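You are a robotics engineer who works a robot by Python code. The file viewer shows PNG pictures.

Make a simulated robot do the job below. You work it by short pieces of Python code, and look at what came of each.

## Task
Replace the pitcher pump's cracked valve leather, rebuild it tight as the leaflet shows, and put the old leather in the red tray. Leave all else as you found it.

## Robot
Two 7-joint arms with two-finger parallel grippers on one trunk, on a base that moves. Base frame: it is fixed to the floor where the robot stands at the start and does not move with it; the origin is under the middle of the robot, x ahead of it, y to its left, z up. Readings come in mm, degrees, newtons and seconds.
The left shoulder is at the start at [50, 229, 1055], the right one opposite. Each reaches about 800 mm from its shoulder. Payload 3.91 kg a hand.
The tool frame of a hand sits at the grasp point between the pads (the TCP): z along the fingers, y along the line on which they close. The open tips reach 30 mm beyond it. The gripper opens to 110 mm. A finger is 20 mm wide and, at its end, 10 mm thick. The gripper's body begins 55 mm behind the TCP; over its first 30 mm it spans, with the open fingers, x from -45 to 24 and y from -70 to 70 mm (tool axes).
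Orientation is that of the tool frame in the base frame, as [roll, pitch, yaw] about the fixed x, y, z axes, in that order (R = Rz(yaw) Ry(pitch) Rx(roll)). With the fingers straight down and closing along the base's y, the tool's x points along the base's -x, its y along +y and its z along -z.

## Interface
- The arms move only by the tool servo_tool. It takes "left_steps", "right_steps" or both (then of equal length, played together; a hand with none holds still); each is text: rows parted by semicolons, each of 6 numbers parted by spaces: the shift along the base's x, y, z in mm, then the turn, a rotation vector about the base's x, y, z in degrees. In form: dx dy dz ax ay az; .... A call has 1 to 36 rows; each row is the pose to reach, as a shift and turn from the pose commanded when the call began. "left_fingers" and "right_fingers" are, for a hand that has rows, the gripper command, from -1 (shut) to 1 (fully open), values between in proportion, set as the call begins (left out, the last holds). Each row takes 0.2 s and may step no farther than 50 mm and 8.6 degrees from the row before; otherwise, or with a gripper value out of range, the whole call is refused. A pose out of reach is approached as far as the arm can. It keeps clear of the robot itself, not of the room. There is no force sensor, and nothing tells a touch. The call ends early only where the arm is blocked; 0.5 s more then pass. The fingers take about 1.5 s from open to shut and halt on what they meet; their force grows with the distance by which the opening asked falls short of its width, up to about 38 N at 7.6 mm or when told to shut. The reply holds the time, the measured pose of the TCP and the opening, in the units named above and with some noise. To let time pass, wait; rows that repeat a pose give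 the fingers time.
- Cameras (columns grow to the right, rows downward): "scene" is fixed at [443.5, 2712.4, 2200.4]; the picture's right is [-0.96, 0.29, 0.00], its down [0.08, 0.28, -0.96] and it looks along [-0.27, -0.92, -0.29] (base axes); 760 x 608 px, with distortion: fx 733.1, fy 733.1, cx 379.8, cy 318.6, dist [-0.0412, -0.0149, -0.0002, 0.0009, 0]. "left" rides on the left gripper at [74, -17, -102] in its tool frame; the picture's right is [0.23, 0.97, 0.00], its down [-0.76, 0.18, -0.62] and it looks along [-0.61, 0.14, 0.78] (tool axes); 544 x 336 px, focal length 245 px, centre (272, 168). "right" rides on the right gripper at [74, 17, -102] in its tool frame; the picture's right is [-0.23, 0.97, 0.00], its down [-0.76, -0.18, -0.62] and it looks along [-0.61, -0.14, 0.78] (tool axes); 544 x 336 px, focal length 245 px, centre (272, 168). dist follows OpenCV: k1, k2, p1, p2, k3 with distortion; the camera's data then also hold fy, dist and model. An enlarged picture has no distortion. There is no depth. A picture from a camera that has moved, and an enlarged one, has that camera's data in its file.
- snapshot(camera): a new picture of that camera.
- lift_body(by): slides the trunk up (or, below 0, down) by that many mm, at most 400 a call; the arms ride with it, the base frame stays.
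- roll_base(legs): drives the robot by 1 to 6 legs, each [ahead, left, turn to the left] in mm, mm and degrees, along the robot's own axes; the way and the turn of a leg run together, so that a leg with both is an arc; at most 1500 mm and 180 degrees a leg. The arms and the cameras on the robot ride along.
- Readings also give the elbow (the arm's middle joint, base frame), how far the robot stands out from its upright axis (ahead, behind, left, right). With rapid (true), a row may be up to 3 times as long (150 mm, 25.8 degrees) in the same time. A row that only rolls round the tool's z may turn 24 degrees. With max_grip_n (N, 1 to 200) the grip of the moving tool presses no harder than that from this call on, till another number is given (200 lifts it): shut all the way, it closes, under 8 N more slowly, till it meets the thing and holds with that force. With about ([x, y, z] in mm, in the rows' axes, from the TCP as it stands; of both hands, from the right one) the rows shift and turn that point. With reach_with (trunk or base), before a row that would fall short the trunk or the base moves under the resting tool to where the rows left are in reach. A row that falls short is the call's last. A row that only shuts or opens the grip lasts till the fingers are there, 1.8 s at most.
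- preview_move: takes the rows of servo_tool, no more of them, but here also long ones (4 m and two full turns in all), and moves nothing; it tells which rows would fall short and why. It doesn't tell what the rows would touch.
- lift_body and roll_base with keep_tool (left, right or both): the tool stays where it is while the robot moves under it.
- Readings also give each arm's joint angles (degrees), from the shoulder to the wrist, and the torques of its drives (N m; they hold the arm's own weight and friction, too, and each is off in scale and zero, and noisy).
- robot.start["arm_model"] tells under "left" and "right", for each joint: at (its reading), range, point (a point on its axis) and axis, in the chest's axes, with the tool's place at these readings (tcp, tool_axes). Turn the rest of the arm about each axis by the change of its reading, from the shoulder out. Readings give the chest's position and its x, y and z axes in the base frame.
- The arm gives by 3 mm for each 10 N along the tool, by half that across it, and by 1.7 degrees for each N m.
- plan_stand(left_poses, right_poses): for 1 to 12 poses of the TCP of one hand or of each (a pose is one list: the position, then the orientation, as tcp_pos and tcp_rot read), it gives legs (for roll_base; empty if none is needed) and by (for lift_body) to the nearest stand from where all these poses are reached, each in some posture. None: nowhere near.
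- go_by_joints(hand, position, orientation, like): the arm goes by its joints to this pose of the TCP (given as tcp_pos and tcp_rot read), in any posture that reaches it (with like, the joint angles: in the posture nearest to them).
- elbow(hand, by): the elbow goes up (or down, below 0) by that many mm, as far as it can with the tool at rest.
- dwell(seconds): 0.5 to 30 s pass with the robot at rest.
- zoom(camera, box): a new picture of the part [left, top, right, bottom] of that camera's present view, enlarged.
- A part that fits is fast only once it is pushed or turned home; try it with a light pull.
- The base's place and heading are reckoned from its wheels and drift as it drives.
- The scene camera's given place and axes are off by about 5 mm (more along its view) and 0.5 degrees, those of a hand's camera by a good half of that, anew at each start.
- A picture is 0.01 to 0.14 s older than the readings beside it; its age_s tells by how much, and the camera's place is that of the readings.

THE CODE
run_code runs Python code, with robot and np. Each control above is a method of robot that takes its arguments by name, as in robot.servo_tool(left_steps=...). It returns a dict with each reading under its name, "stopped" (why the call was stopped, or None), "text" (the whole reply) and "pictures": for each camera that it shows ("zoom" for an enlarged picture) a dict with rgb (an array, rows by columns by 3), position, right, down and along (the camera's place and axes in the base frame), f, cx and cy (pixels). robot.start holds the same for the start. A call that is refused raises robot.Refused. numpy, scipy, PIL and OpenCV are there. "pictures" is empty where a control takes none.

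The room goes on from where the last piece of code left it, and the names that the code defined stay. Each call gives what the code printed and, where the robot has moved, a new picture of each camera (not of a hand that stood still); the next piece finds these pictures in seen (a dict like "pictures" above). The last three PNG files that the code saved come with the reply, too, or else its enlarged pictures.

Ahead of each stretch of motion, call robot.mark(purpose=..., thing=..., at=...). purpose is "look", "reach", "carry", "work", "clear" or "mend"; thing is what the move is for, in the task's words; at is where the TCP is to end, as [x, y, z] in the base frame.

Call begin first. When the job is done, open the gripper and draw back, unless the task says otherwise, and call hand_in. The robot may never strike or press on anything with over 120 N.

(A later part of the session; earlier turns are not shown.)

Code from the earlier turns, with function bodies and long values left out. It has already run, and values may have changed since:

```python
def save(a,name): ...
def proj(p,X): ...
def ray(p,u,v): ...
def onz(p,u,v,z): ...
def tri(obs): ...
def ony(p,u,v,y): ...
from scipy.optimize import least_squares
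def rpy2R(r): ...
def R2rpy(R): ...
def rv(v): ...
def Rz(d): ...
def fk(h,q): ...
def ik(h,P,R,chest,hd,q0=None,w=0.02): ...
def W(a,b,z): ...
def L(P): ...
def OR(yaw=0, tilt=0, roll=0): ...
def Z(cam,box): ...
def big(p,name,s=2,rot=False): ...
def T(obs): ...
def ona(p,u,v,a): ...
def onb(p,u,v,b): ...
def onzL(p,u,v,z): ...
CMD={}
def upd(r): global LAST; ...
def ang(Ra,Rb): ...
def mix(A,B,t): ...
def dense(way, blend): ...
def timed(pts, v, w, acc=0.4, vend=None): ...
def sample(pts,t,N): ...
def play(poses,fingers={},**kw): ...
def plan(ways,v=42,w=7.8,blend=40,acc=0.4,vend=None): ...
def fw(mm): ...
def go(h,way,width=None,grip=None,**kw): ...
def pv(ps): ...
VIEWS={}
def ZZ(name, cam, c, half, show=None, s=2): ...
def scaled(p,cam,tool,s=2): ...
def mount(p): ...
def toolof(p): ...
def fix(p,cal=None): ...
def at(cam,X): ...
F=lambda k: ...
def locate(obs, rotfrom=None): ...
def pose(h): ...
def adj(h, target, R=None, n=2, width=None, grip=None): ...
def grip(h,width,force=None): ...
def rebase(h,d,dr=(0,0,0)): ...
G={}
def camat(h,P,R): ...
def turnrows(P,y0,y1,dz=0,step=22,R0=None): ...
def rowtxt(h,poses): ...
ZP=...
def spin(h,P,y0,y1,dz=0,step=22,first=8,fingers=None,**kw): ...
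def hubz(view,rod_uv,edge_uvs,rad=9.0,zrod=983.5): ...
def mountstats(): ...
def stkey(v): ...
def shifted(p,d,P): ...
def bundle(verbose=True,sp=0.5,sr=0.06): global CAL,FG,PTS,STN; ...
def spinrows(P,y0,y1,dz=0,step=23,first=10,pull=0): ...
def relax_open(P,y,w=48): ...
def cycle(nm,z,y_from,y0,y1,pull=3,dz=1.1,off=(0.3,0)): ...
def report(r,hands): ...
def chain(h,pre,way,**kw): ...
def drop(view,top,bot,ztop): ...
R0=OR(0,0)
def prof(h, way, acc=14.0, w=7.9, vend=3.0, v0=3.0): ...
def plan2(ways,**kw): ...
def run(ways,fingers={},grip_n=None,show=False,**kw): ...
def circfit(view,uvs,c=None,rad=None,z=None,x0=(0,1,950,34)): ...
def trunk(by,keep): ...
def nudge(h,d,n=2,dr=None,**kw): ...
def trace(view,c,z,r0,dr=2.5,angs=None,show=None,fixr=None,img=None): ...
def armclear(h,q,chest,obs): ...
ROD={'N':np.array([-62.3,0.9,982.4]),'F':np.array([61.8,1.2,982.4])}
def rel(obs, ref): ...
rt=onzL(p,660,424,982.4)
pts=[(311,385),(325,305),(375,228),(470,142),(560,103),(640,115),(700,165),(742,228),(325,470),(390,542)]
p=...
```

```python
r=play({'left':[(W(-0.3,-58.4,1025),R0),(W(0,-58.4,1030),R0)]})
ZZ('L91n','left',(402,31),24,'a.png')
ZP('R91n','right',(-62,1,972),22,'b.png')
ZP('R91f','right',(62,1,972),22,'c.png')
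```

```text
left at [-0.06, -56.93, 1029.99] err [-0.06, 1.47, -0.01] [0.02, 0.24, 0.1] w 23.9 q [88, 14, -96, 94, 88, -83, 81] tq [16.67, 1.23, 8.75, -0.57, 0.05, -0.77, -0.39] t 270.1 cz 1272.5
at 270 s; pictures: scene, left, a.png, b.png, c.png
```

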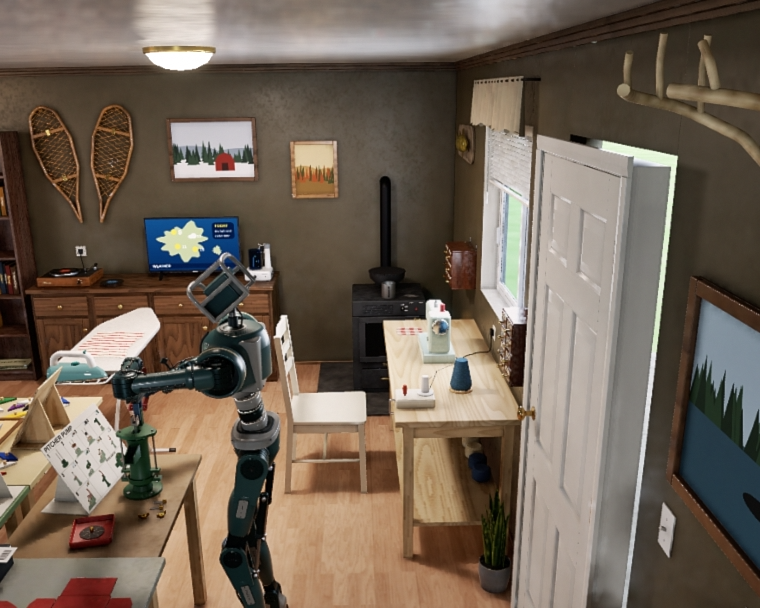

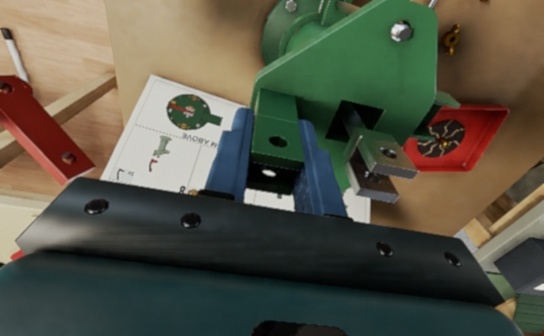

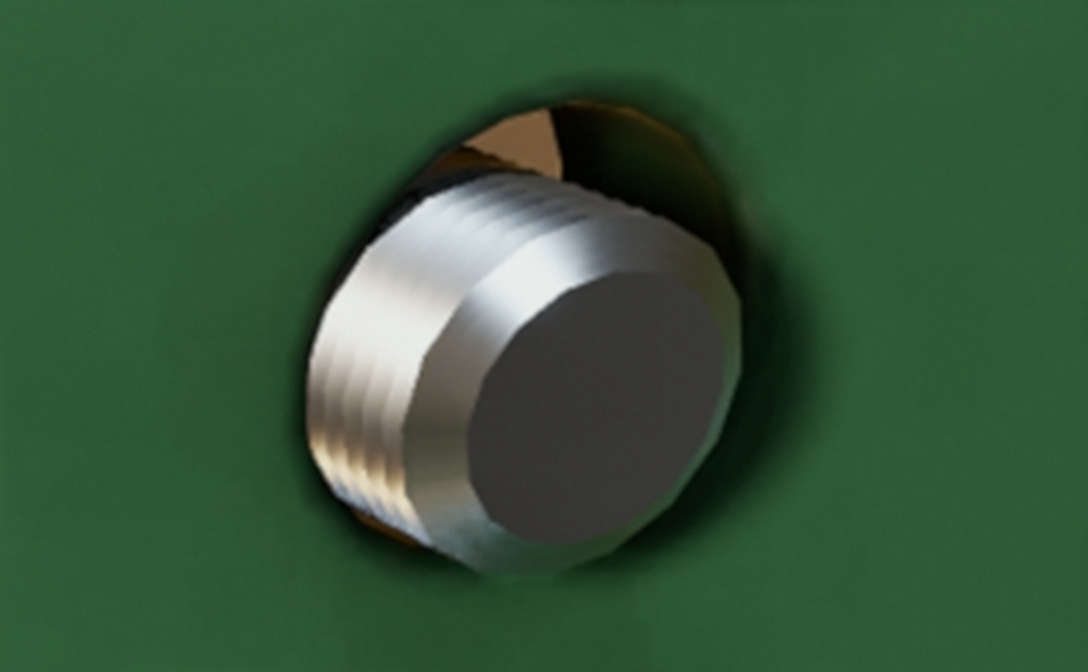

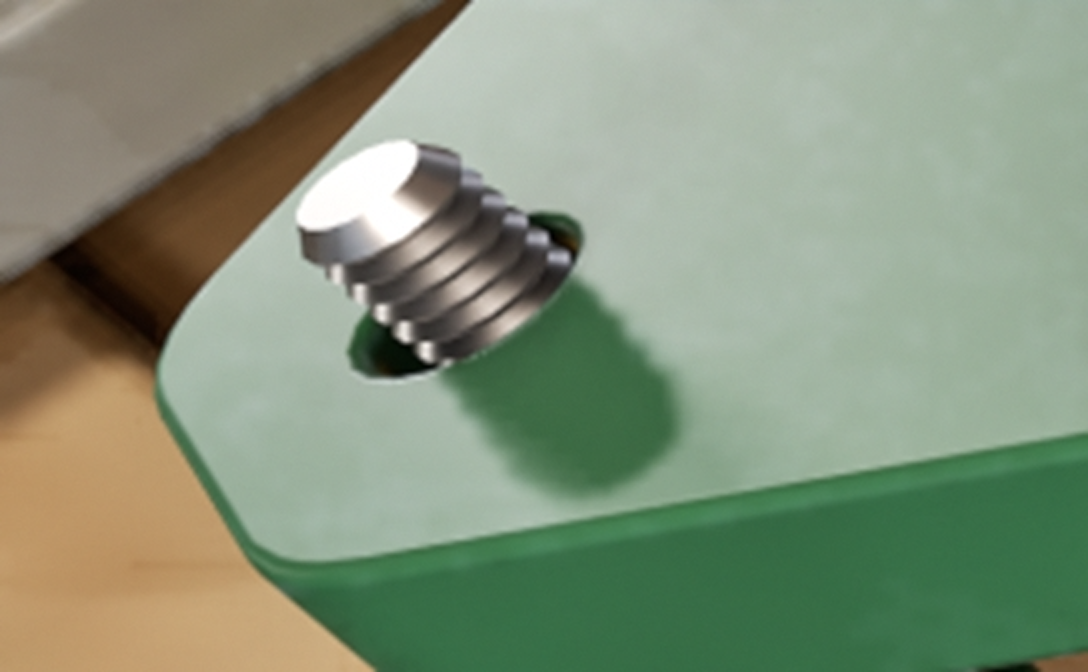

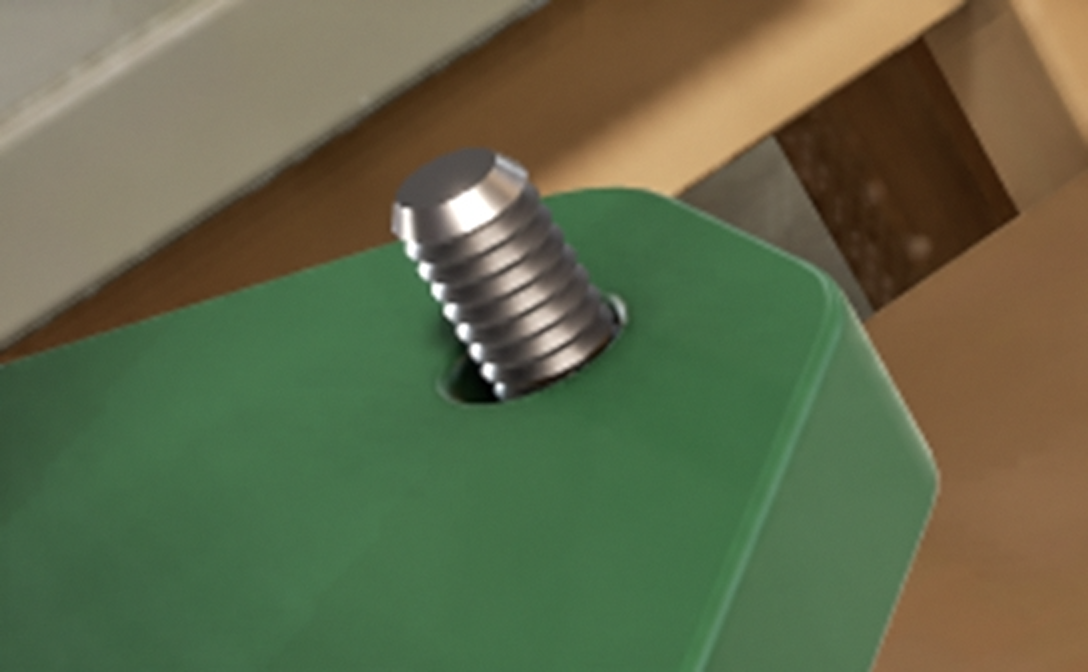

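```python
def holefit(v,pts,top,z):
    p=F(v);rt=onzL(p,*top,982.4)
    Q=np.array([onzL(p,u,w,z)[:2] for u,w in pts])
    s=least_squares(lambda c:np.linalg.norm(Q-c,axis=1)-5.15,rt[:2])
    return s.x-rt[:2],s.fun.round(2)
for nm,v,top,hole in (('N','R91n',(357,185),(466,296)),('F','R91f',(448,179),(533,349))):
    p=F(v)
    for db in (0,1):
        t=onb(p,*top,ROD[nm][1]);h=onb(p,*hole,ROD[nm][1]+db);print(nm,db,(h-t).round(2))
for z in (974,975,976): print(z,holefit('L91n',[(307,395),(322,305),(372,235),(462,147),(560,102),(640,115),(700,165),(738,235),(318,470),(385,535)],(596,406),z))
ZZ('L91f','left',(330,82),130,'a.png')
p=F('L91f');T=toolof(VIEWS['L91f'])
ZZ('S91','scene',(138,428),28,'c.png',1)
```

```text
N 0 [-0.6  0.  -6.8]
N 1 [-0.7  1.  -7.2]
F 0 [-1.   0.  -9.9]
F 1 [ -0.8   1.  -10.3]
974 (array([-0.5,  1.5]), array([ 0. ,  0.2, -0.1, -0.1,  0.1, -0.1, -0.1,  0.1,  0. , -0.2]))
975 (array([-0.5,  1. ]), array([ 0. ,  0.1, -0.1, -0.1,  0.1, -0.1, -0.2,  0.1,  0. , -0.2]))
976 (array([-0.5,  0.6]), array([ 0. ,  0.1, -0.1, -0.1,  0.1, -0.1, -0.2,  0. , -0. , -0.3]))
at 270 s; pictures: a.png, c.png
```

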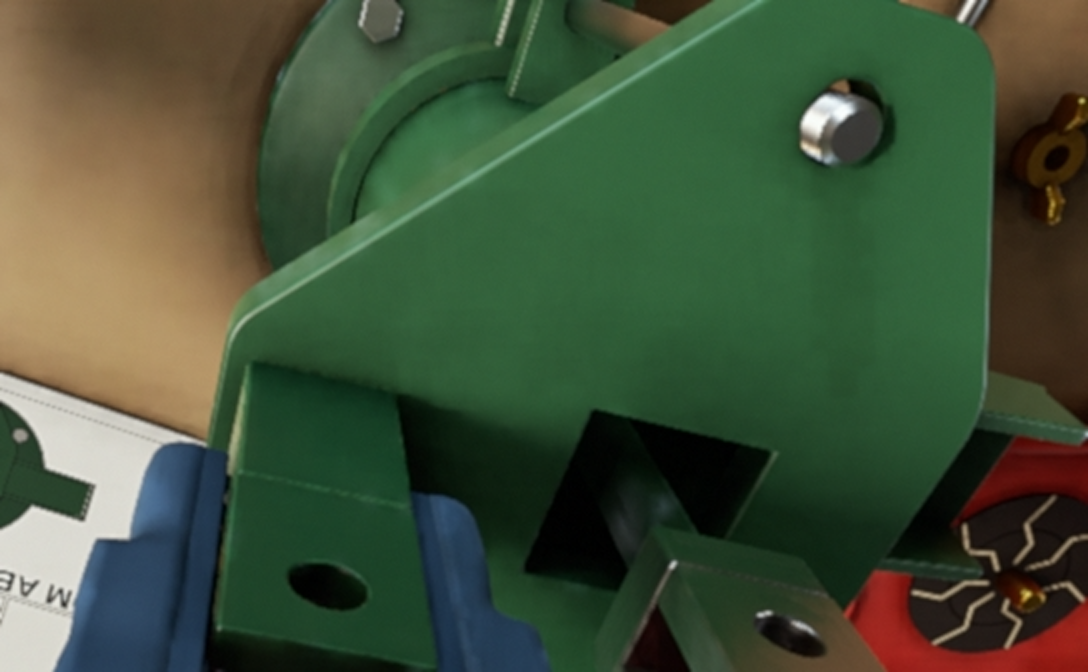

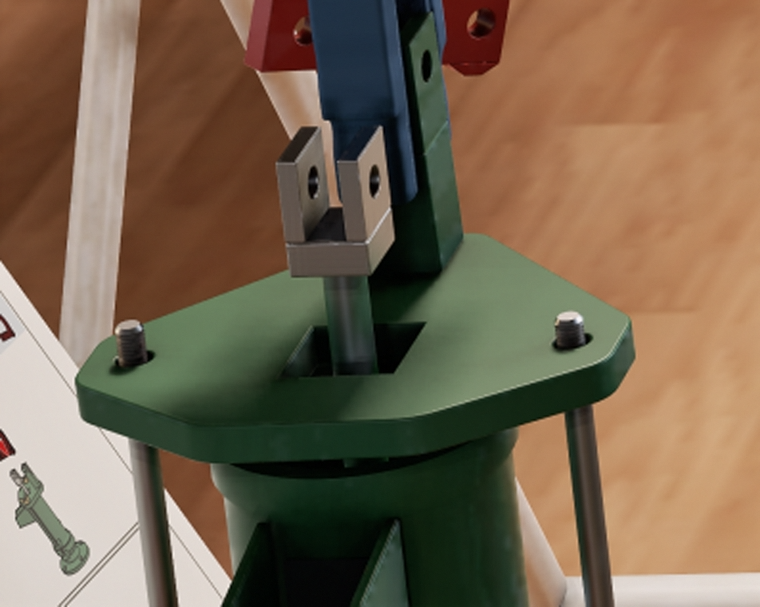

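```python
r=nudge('left',(-0.7,-0.9,0.3),n=1,dr=(0,-1.4,0))
ZZ('L92n','left',(402,31),24,'a.png')
ZP('R92n','right',(-62,1,972),22,'b.png')
ZP('R92f','right',(62,1,972),22,'c.png')
```

```text
left at [-1.54, -58.72, 1029.87] err [-0.84, 0.58, -0.43] [-0.05, 0.18, 0.13] w 23.9 q [88, 14, -97, 95, 86, -83, 83] tq [16.13, 0.86, 9.11, -0.75, 0.05, -0.37, -0.24] t 270.7 cz 1272.6
at 271 s; pictures: scene, a.png, b.png, c.png
```

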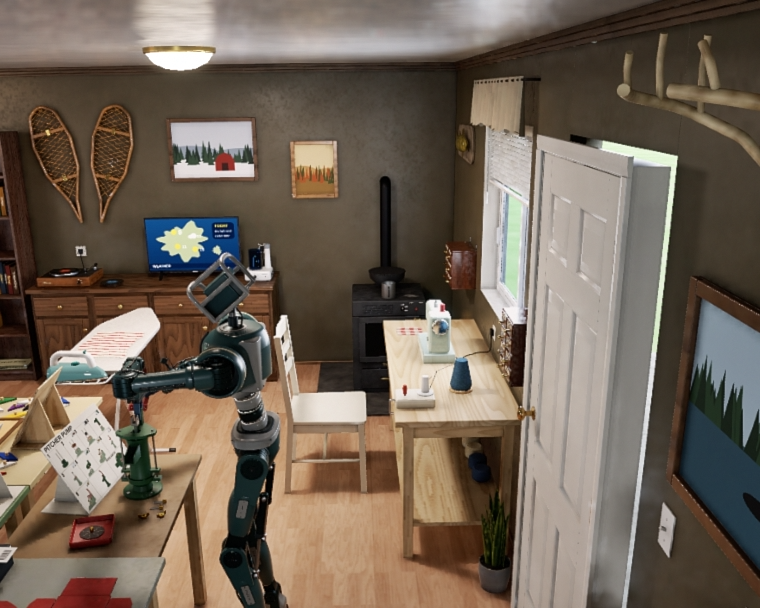

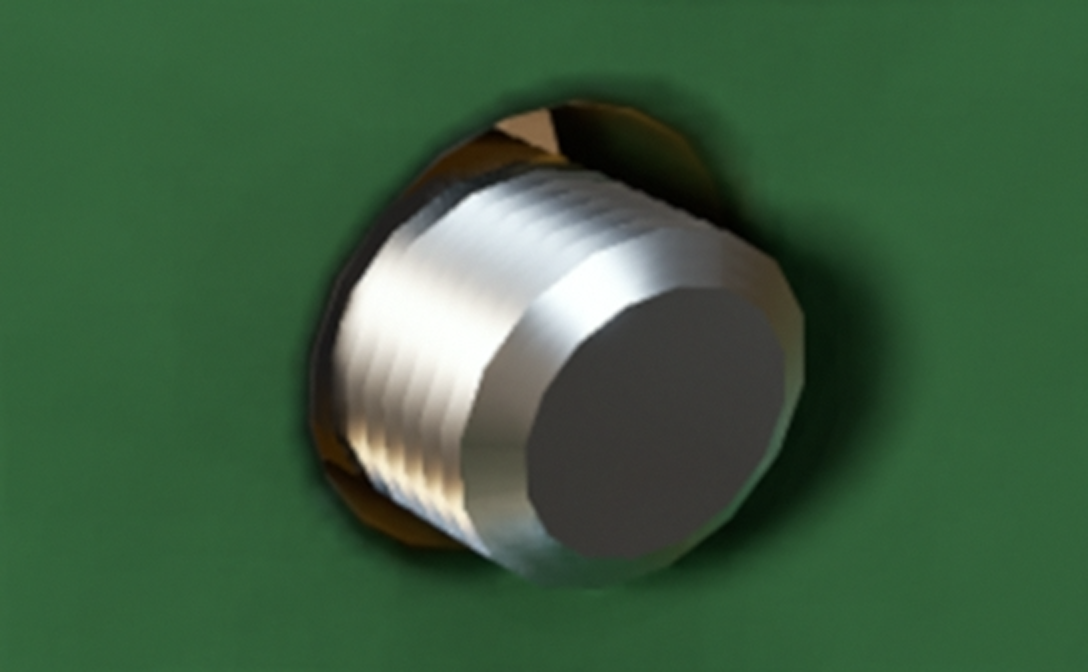

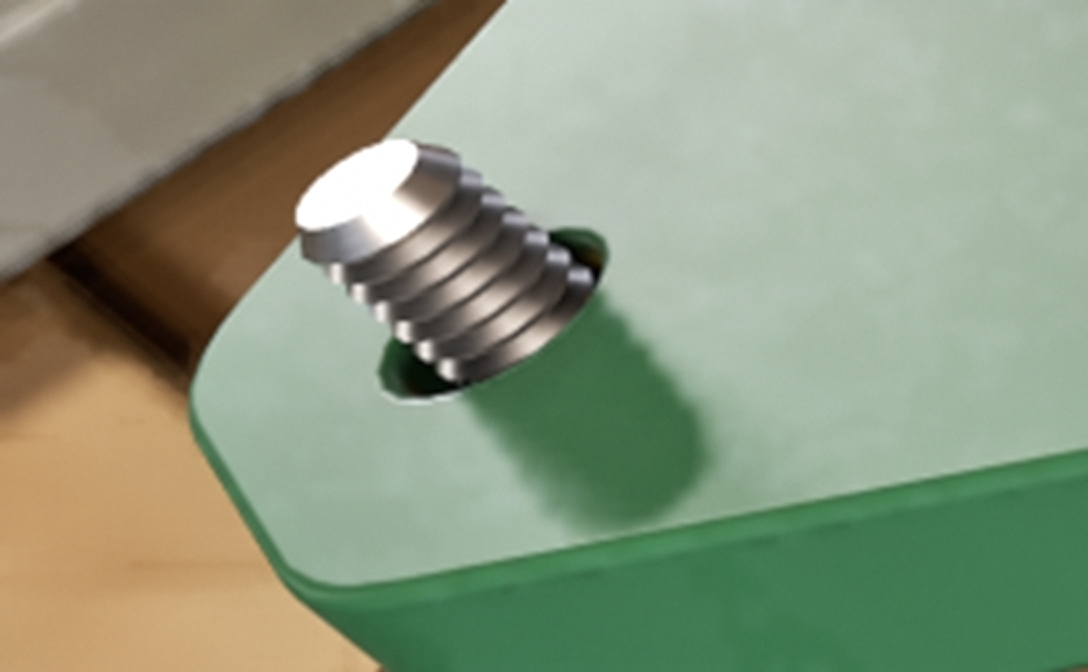

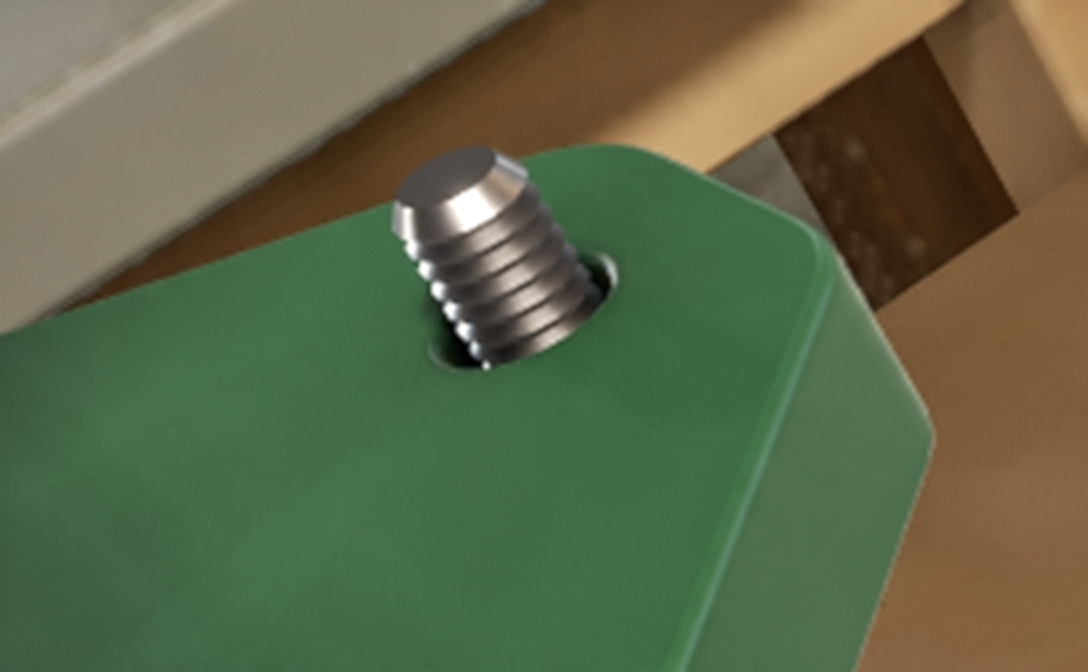

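```python
r=nudge('left',(0.2,0,-5),n=3)
ZZ('L93n','left',(402,31),24,'a.png')
ZP('R93n','right',(-62,1,972),22,'b.png')
ZP('R93f','right',(62,1,972),22,'c.png')
```

```text
left at [0.3, -59.59, 1026.74] err [0.8, -0.29, 1.44] [-0.12, 0.19, 0.2] w 23.9 q [88, 14, -97, 95, 86, -82, 82] tq [15.72, 0.85, 9.02, -0.56, -0.08, -0.29, -0.27] t 271.4 cz 1272.5
at 271 s; pictures: scene, left, a.png, b.png, c.png
```

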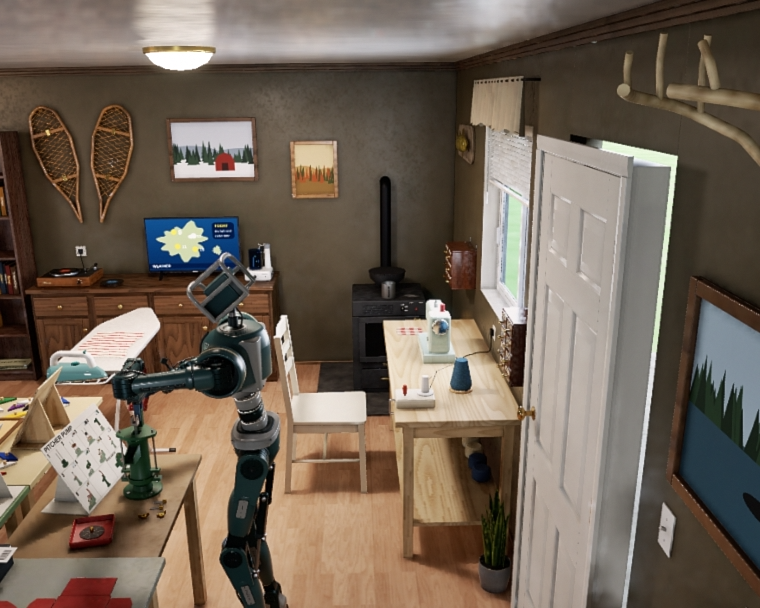

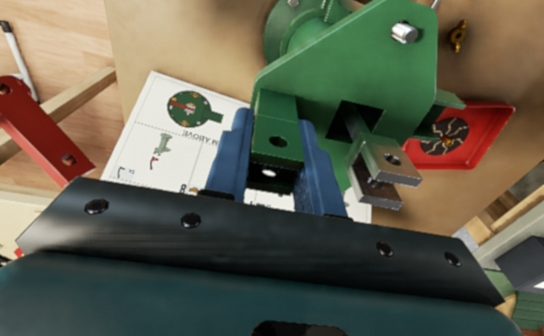

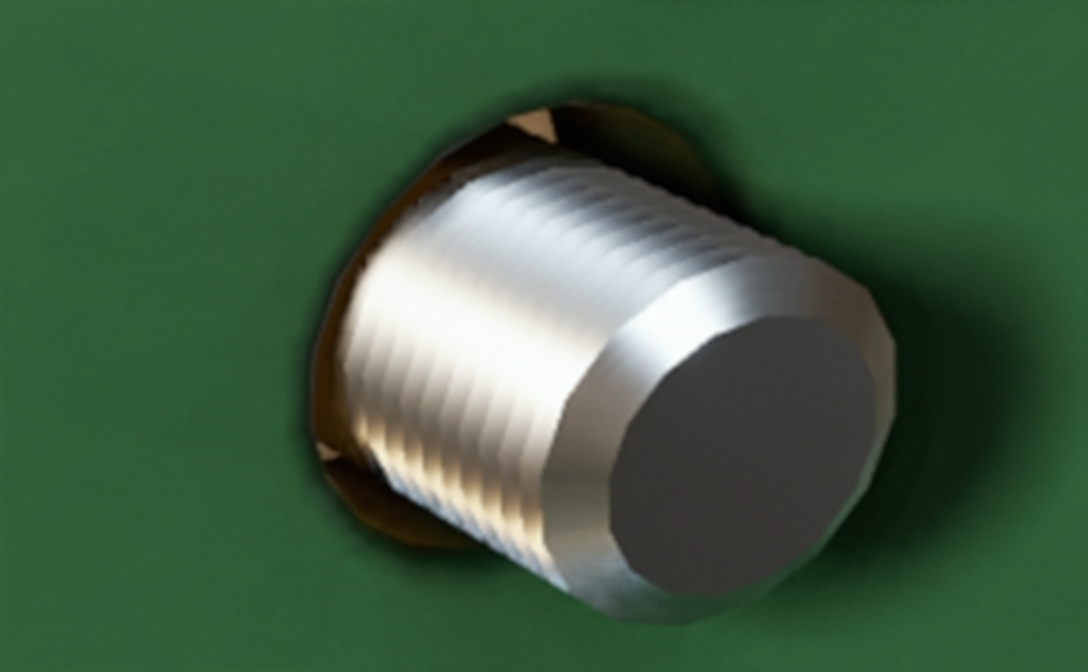

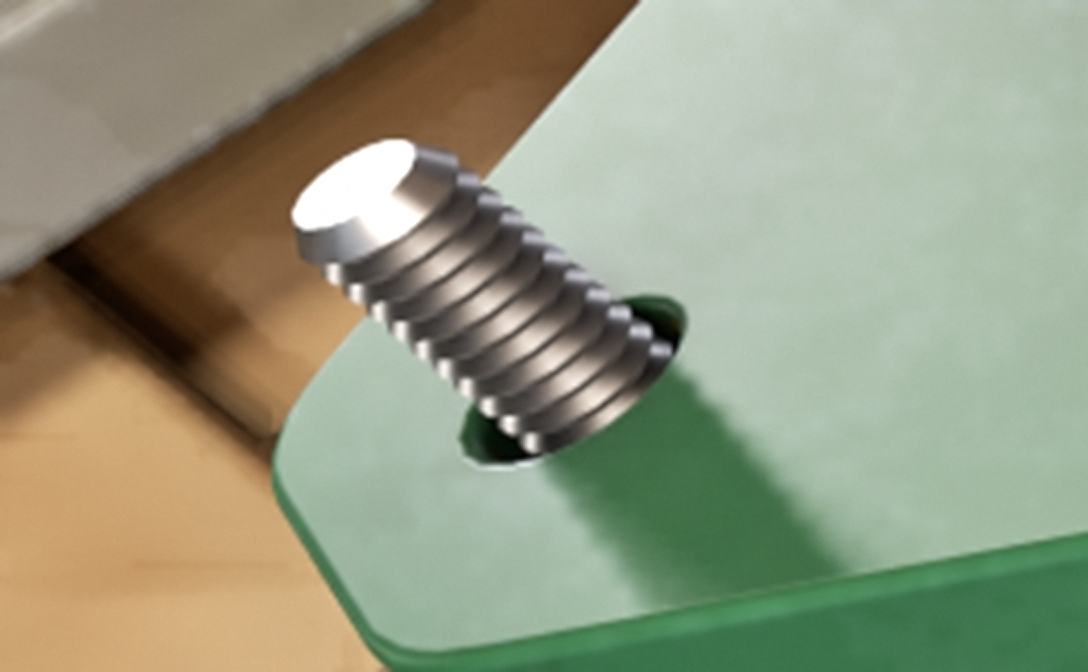

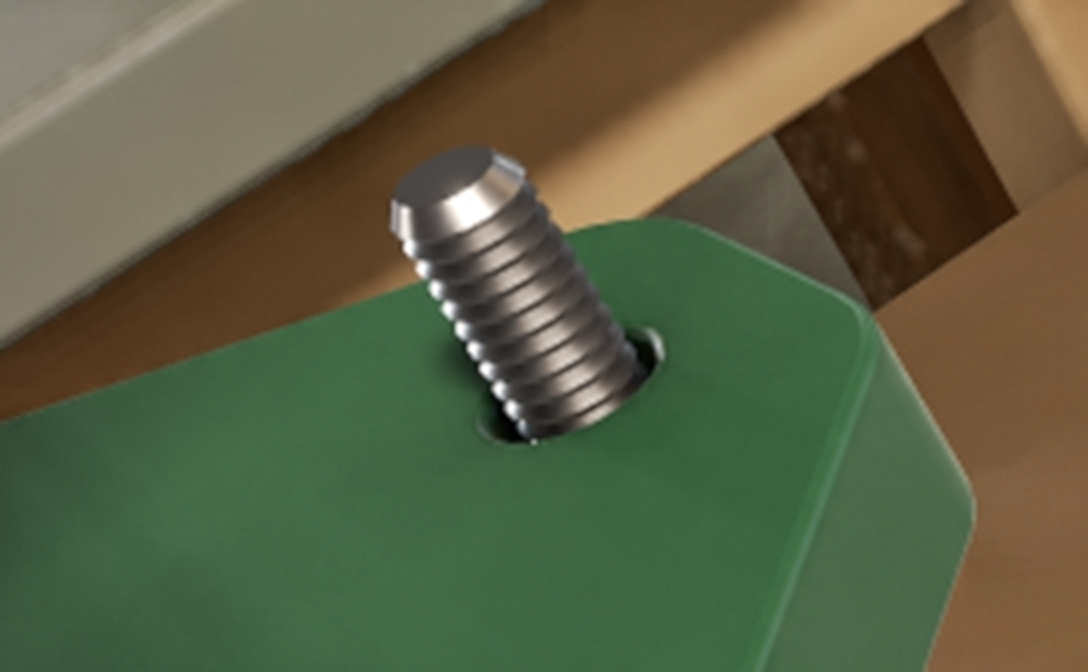

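```python
r=nudge('left',(-0.3,0.3,-4),n=3)
ZZ('L94n','left',(402,31),24,'a.png')
ZP('R94n','right',(-62,1,972),22,'b.png')
ZP('R94f','right',(62,1,972),22,'c.png')
```

```text
left at [-0.95, -58.98, 1023.06] err [-0.15, 0.02, 1.76] [-0.12, 0.1, 0.1] w 23.9 q [87, 13, -97, 95, 85, -82, 82] tq [15.56, 1.61, 8.97, -0.46, -0.07, -0.27, -0.28] t 272.2 cz 1272.5
at 272 s; pictures: scene, left, a.png, b.png, c.png
```

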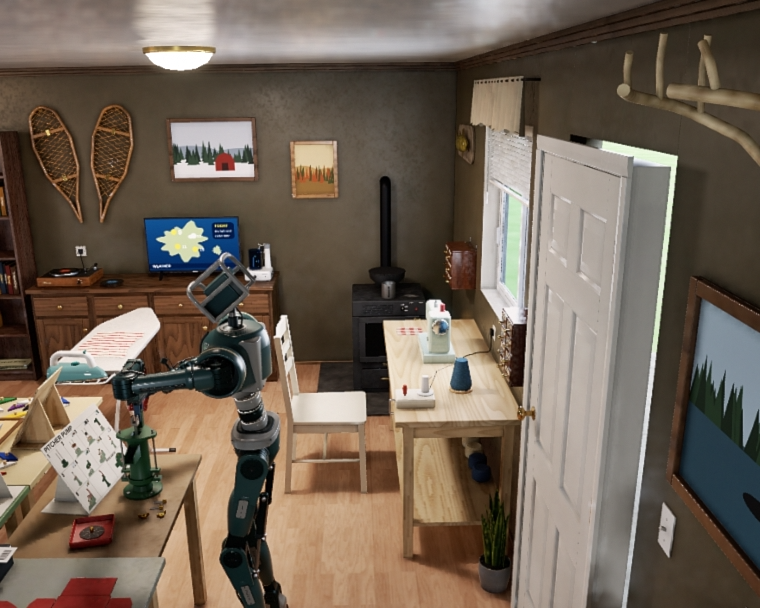

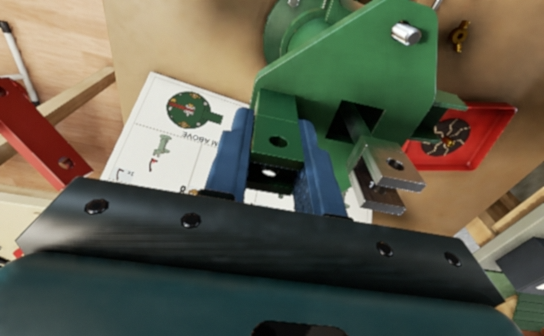

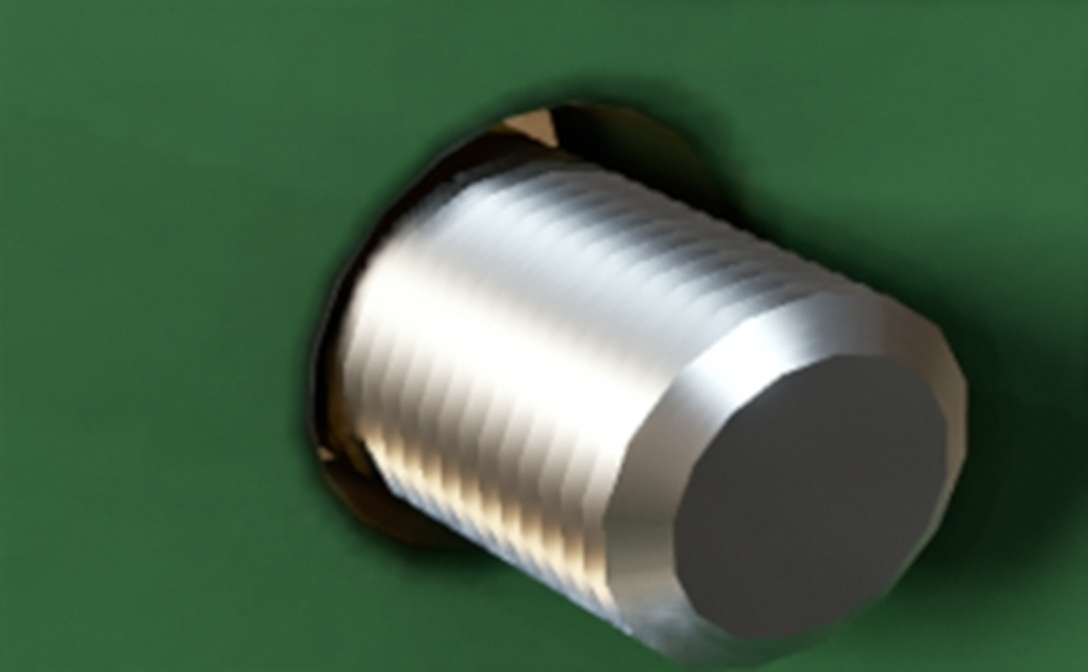

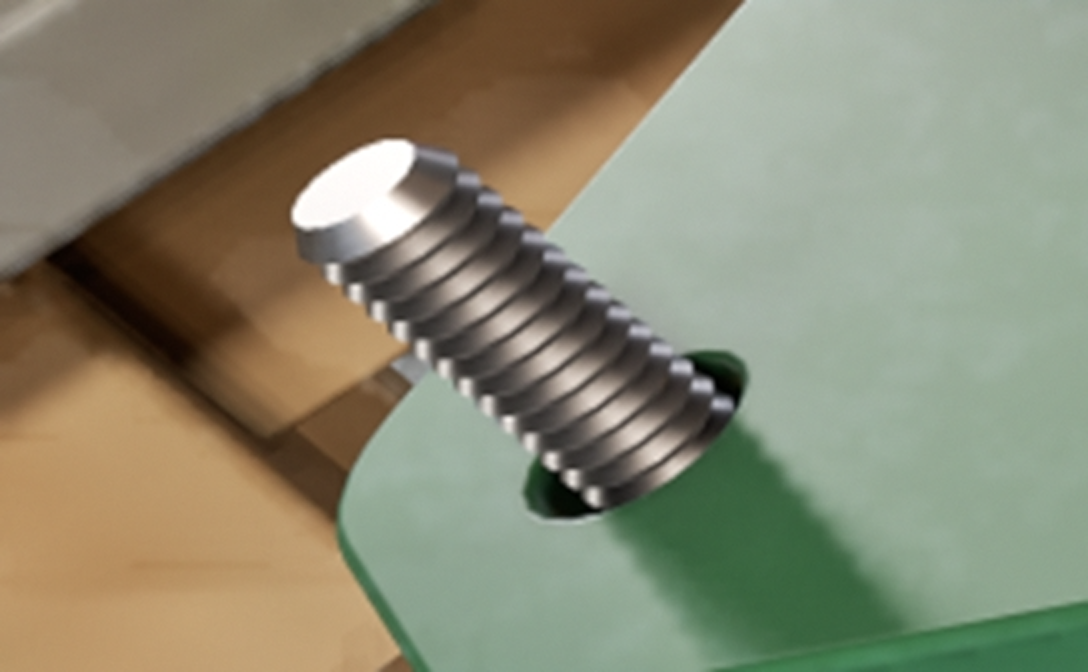

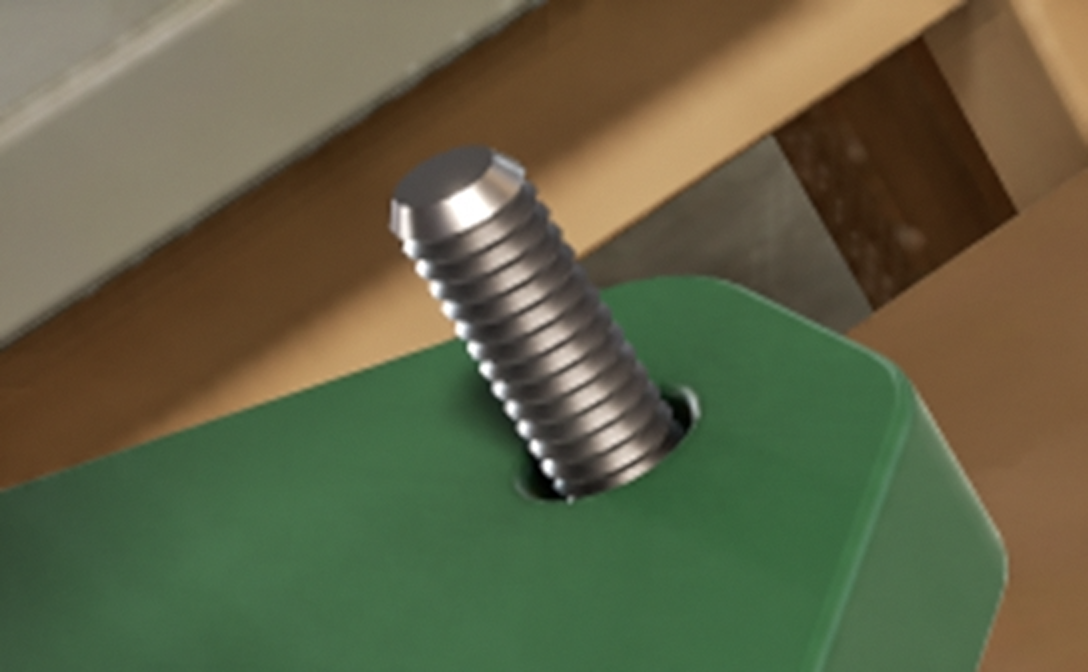

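```python
robot.mark(purpose='work',thing='cap',at=W(-0.8,-58.8,1020).round(0).tolist())
r=nudge('left',(0,0.2,-5),n=3)
ZP('R95n','right',(-62,1,972),22,'b.png')
ZP('R95f','right',(62,1,972),22,'c.png')
ZZ('S95','scene',(138,428),28,'a.png',1)
```

```text
left at [-0.66, -57.0, 1022.56] err [0.14, 1.8, 6.26] [0.22, 0.26, 0.08] w 23.9 q [87, 13, -98, 95, 85, -82, 82] tq [12.09, 0.82, 5.54, -0.87, -0.27, -0.04, -0.21] t 272.9 cz 1274.6
at 273 s; pictures: scene, b.png, c.png, a.png
```

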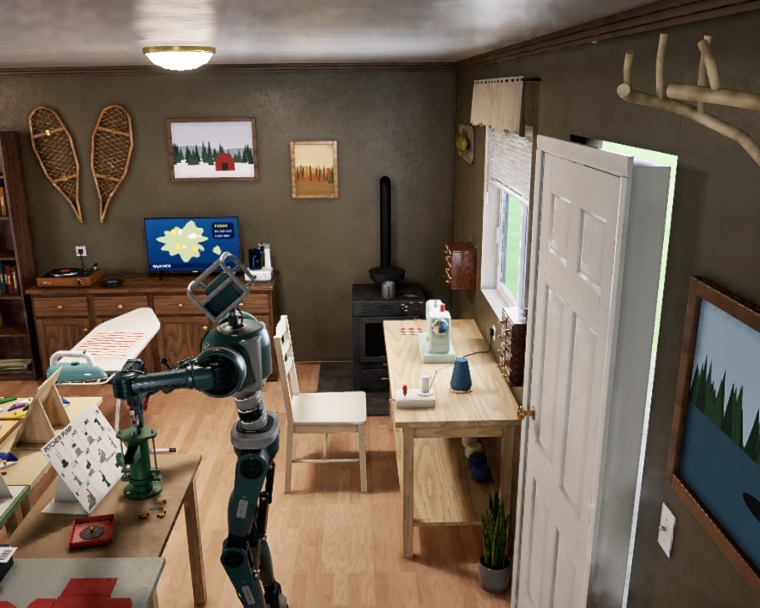

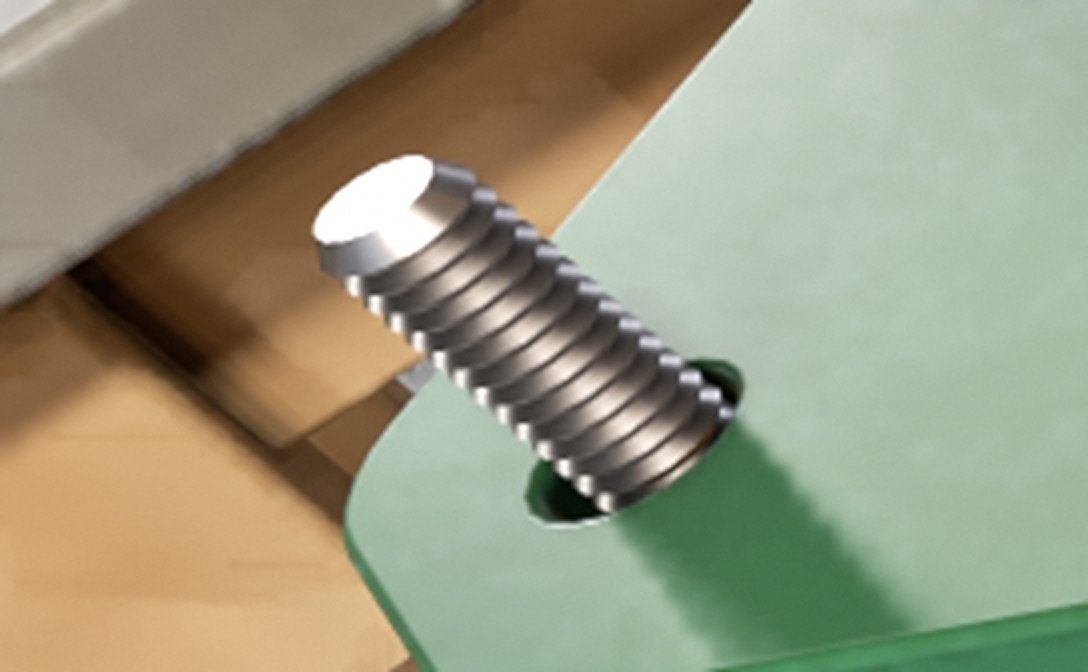

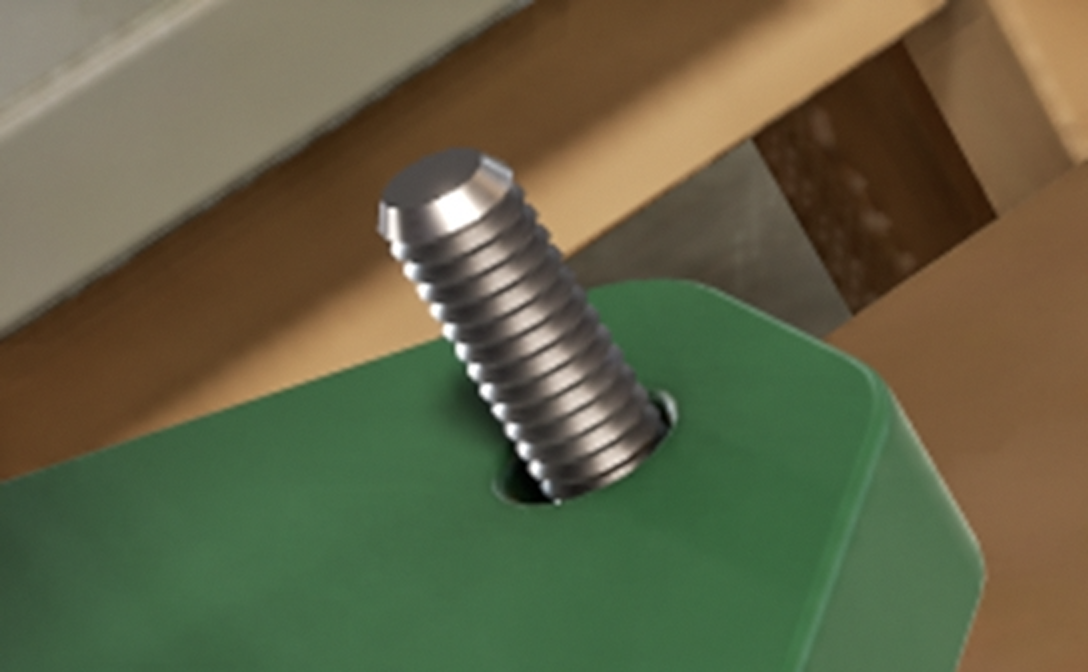

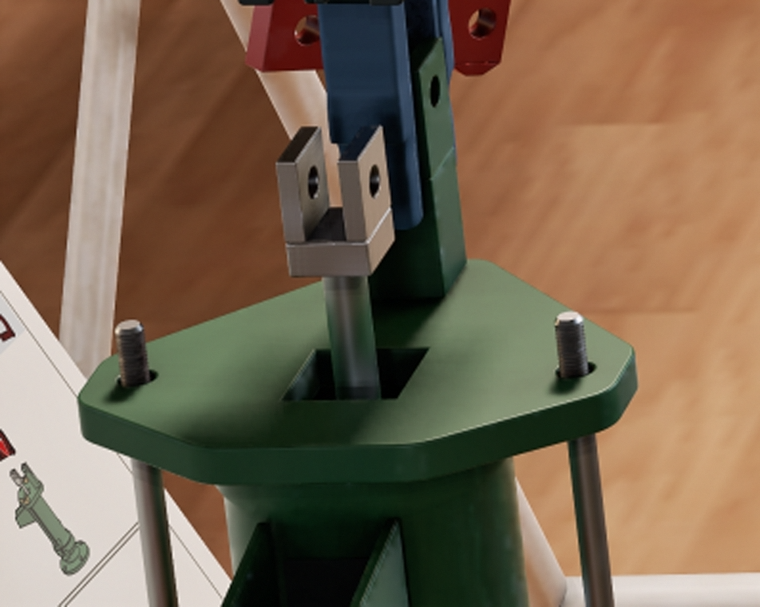

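```python
for nm,v,top,hole in (('N','R95n',(374,199),(635,442)),('F','R95f',(434,179),(585,447))):
    p=F(v)
    for db in (0,1):
        t=onb(p,*top,ROD[nm][1]);h=onb(p,*hole,ROD[nm][1]+db);print(nm,db,(h-t).round(2),t.round(1))
for n in ('R35a','R34a'):
    v=VIEWS[n];print(n,v['f'],v['cx'],v['cy'],L(np.array(v['position'])).round(1))
save(VIEWS['R35a']['rgb'],'a.png')
ZP('R95a','right',(0,-10,975),100,'b.png')
v=VIEWS['R95a'];print(v['f'],v['cx'],v['cy'],L(np.array(v['position'])).round(1))
```

```text
N 0 [ -0.5   0.  -16.2] [-62.5   0.9 981.8]
N 1 [ -0.6   1.  -16.7] [-62.5   0.9 981.8]
F 0 [ -0.8   0.  -16.3] [ 61.8   1.2 981.8]
F 1 [ -0.5   1.  -16.7] [ 61.8   1.2 981.8]
R35a 1326.2 1329.8 720.8 [ -28.6 -339.9 1119.4]
R34a 1768.2 1635.0 925.0 [ -28.5 -339.9 1119.3]
1326.2 1313.6 704.6 [ -28.1 -339.3 1119. ]
at 273 s; pictures: a.png, b.png
```

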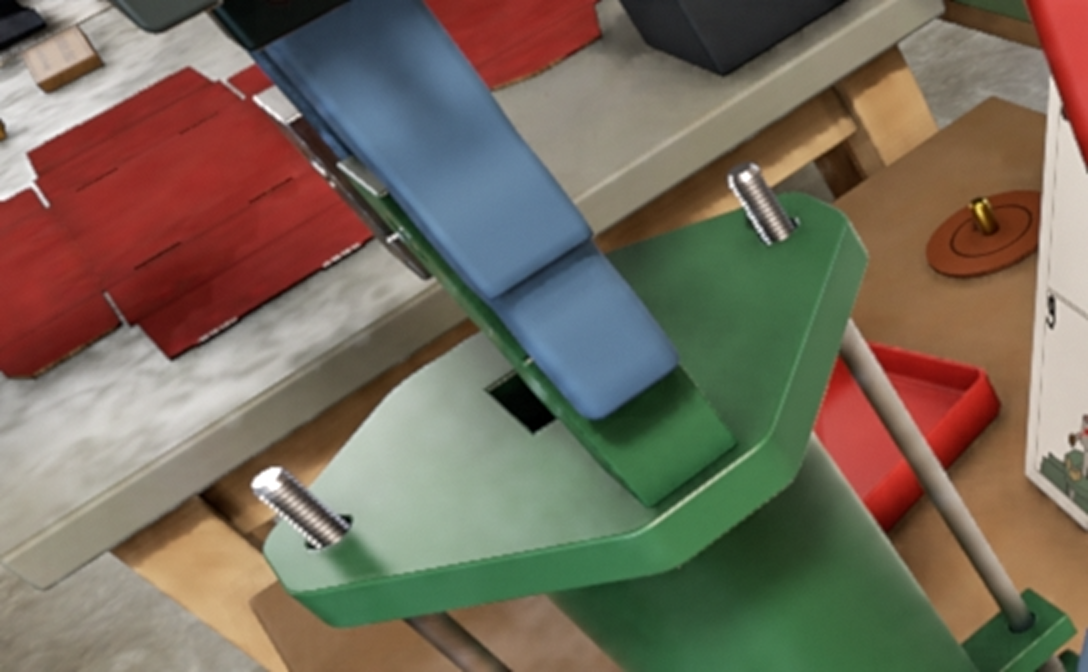

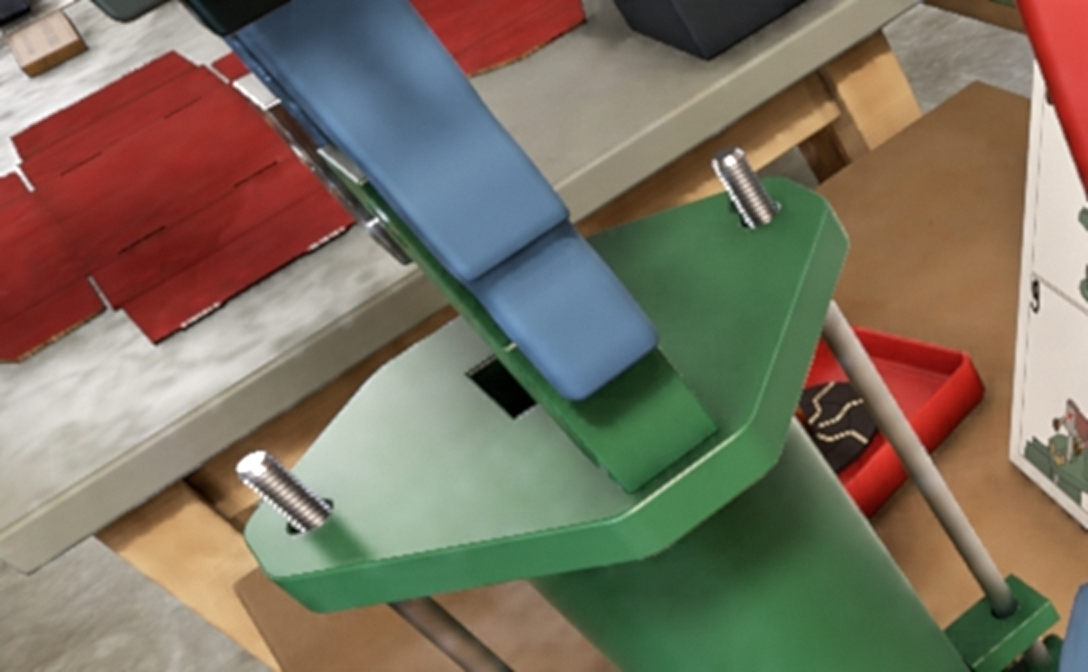

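```python
for k in ('nutN','nutN_down','nutF','nutF_down'): print(k,L(G[k][0]).round(2))
robot.mark(purpose='clear',thing='cap',at=W(-10,-50,1085).round(0).tolist())
r=nudge('left',(0.1,-0.4,5.5),n=2)
ZZ('L96n','left',(402,31),24,'b.png')
r=play({'left':[CMD['left']]*2},{'left':fw(40)})
robot.mark(purpose='reach',thing='wing nut',at=W(-124.2,194.1,753.5).round(0).tolist())
r=run({'left':[(W(-0.8,-59,1090),R0,25,15),(W(-80,70,1075),OR(-15,0),45,70),(W(-124.2,194.1,900),OR(-40,0),48,60),(W(-124.2,194.1,790),OR(-40,0),30,0)]},fingers={'left':50},acc=10,v0=8,vend=5,show=True)
if r:
    ZP('L96f','left',(-124.2,194.1,730),60,'a.png')
```

```text
nutN [ -63.1    0.7 1007.5]
nutN_down [-124.1  194.1  754.2]
nutF [  61.4    1.1 1008.1]
nutF_down [-61.9 200.8 752.5]
left at [-0.6, -58.69, 1022.23] err [0.1, 0.51, 0.43] [0.04, 0.31, 0.18] w 23.9 q [87, 13, -98, 95, 85, -82, 82] tq [15.47, 1.07, 9.04, -0.45, -0.12, -0.22, -0.27] t 273.7 cz 1274.3
left at [-0.13, -57.65, 1024.17] err [0.57, 1.55, 2.37] [0.05, 0.36, 0.21] w 39.8 q [87, 13, -98, 95, 85, -82, 82] tq [13.69, 0.9, 6.84, -0.56, 0.04, -0.12, -0.21] t 274.4 cz 1274.6
left [[-1, -59, 1034], [-1, -59, 1056], [-1, -59, 1078], [-5, -52, 1088], [-15, -36, 1087], [-30, -12, 1084], [-50, 22, 1080], [-72, 60, 1066], [-88, 95, 1037], [-99, 123, 1000], [-109, 150, 962], [-118, 176, 922], [-123, 191, 880], [-124, 194, 845], [-124, 194, 817], [-124, 194, 799], [-124, 194, 790]]
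left at [-124.65, 194.14, 790.25] err [-0.45, 0.04, 0.25] [-0.24, 0.08, 0.24] w 50.0 q [62, 53, -117, 110, 50, -53, 36] tq [8.0, 4.05, 4.34, 1.9, 0.06, -0.04, -0.26] t 278.3 cz 1274.6
at 278 s; pictures: scene, left, b.png, a.png
```

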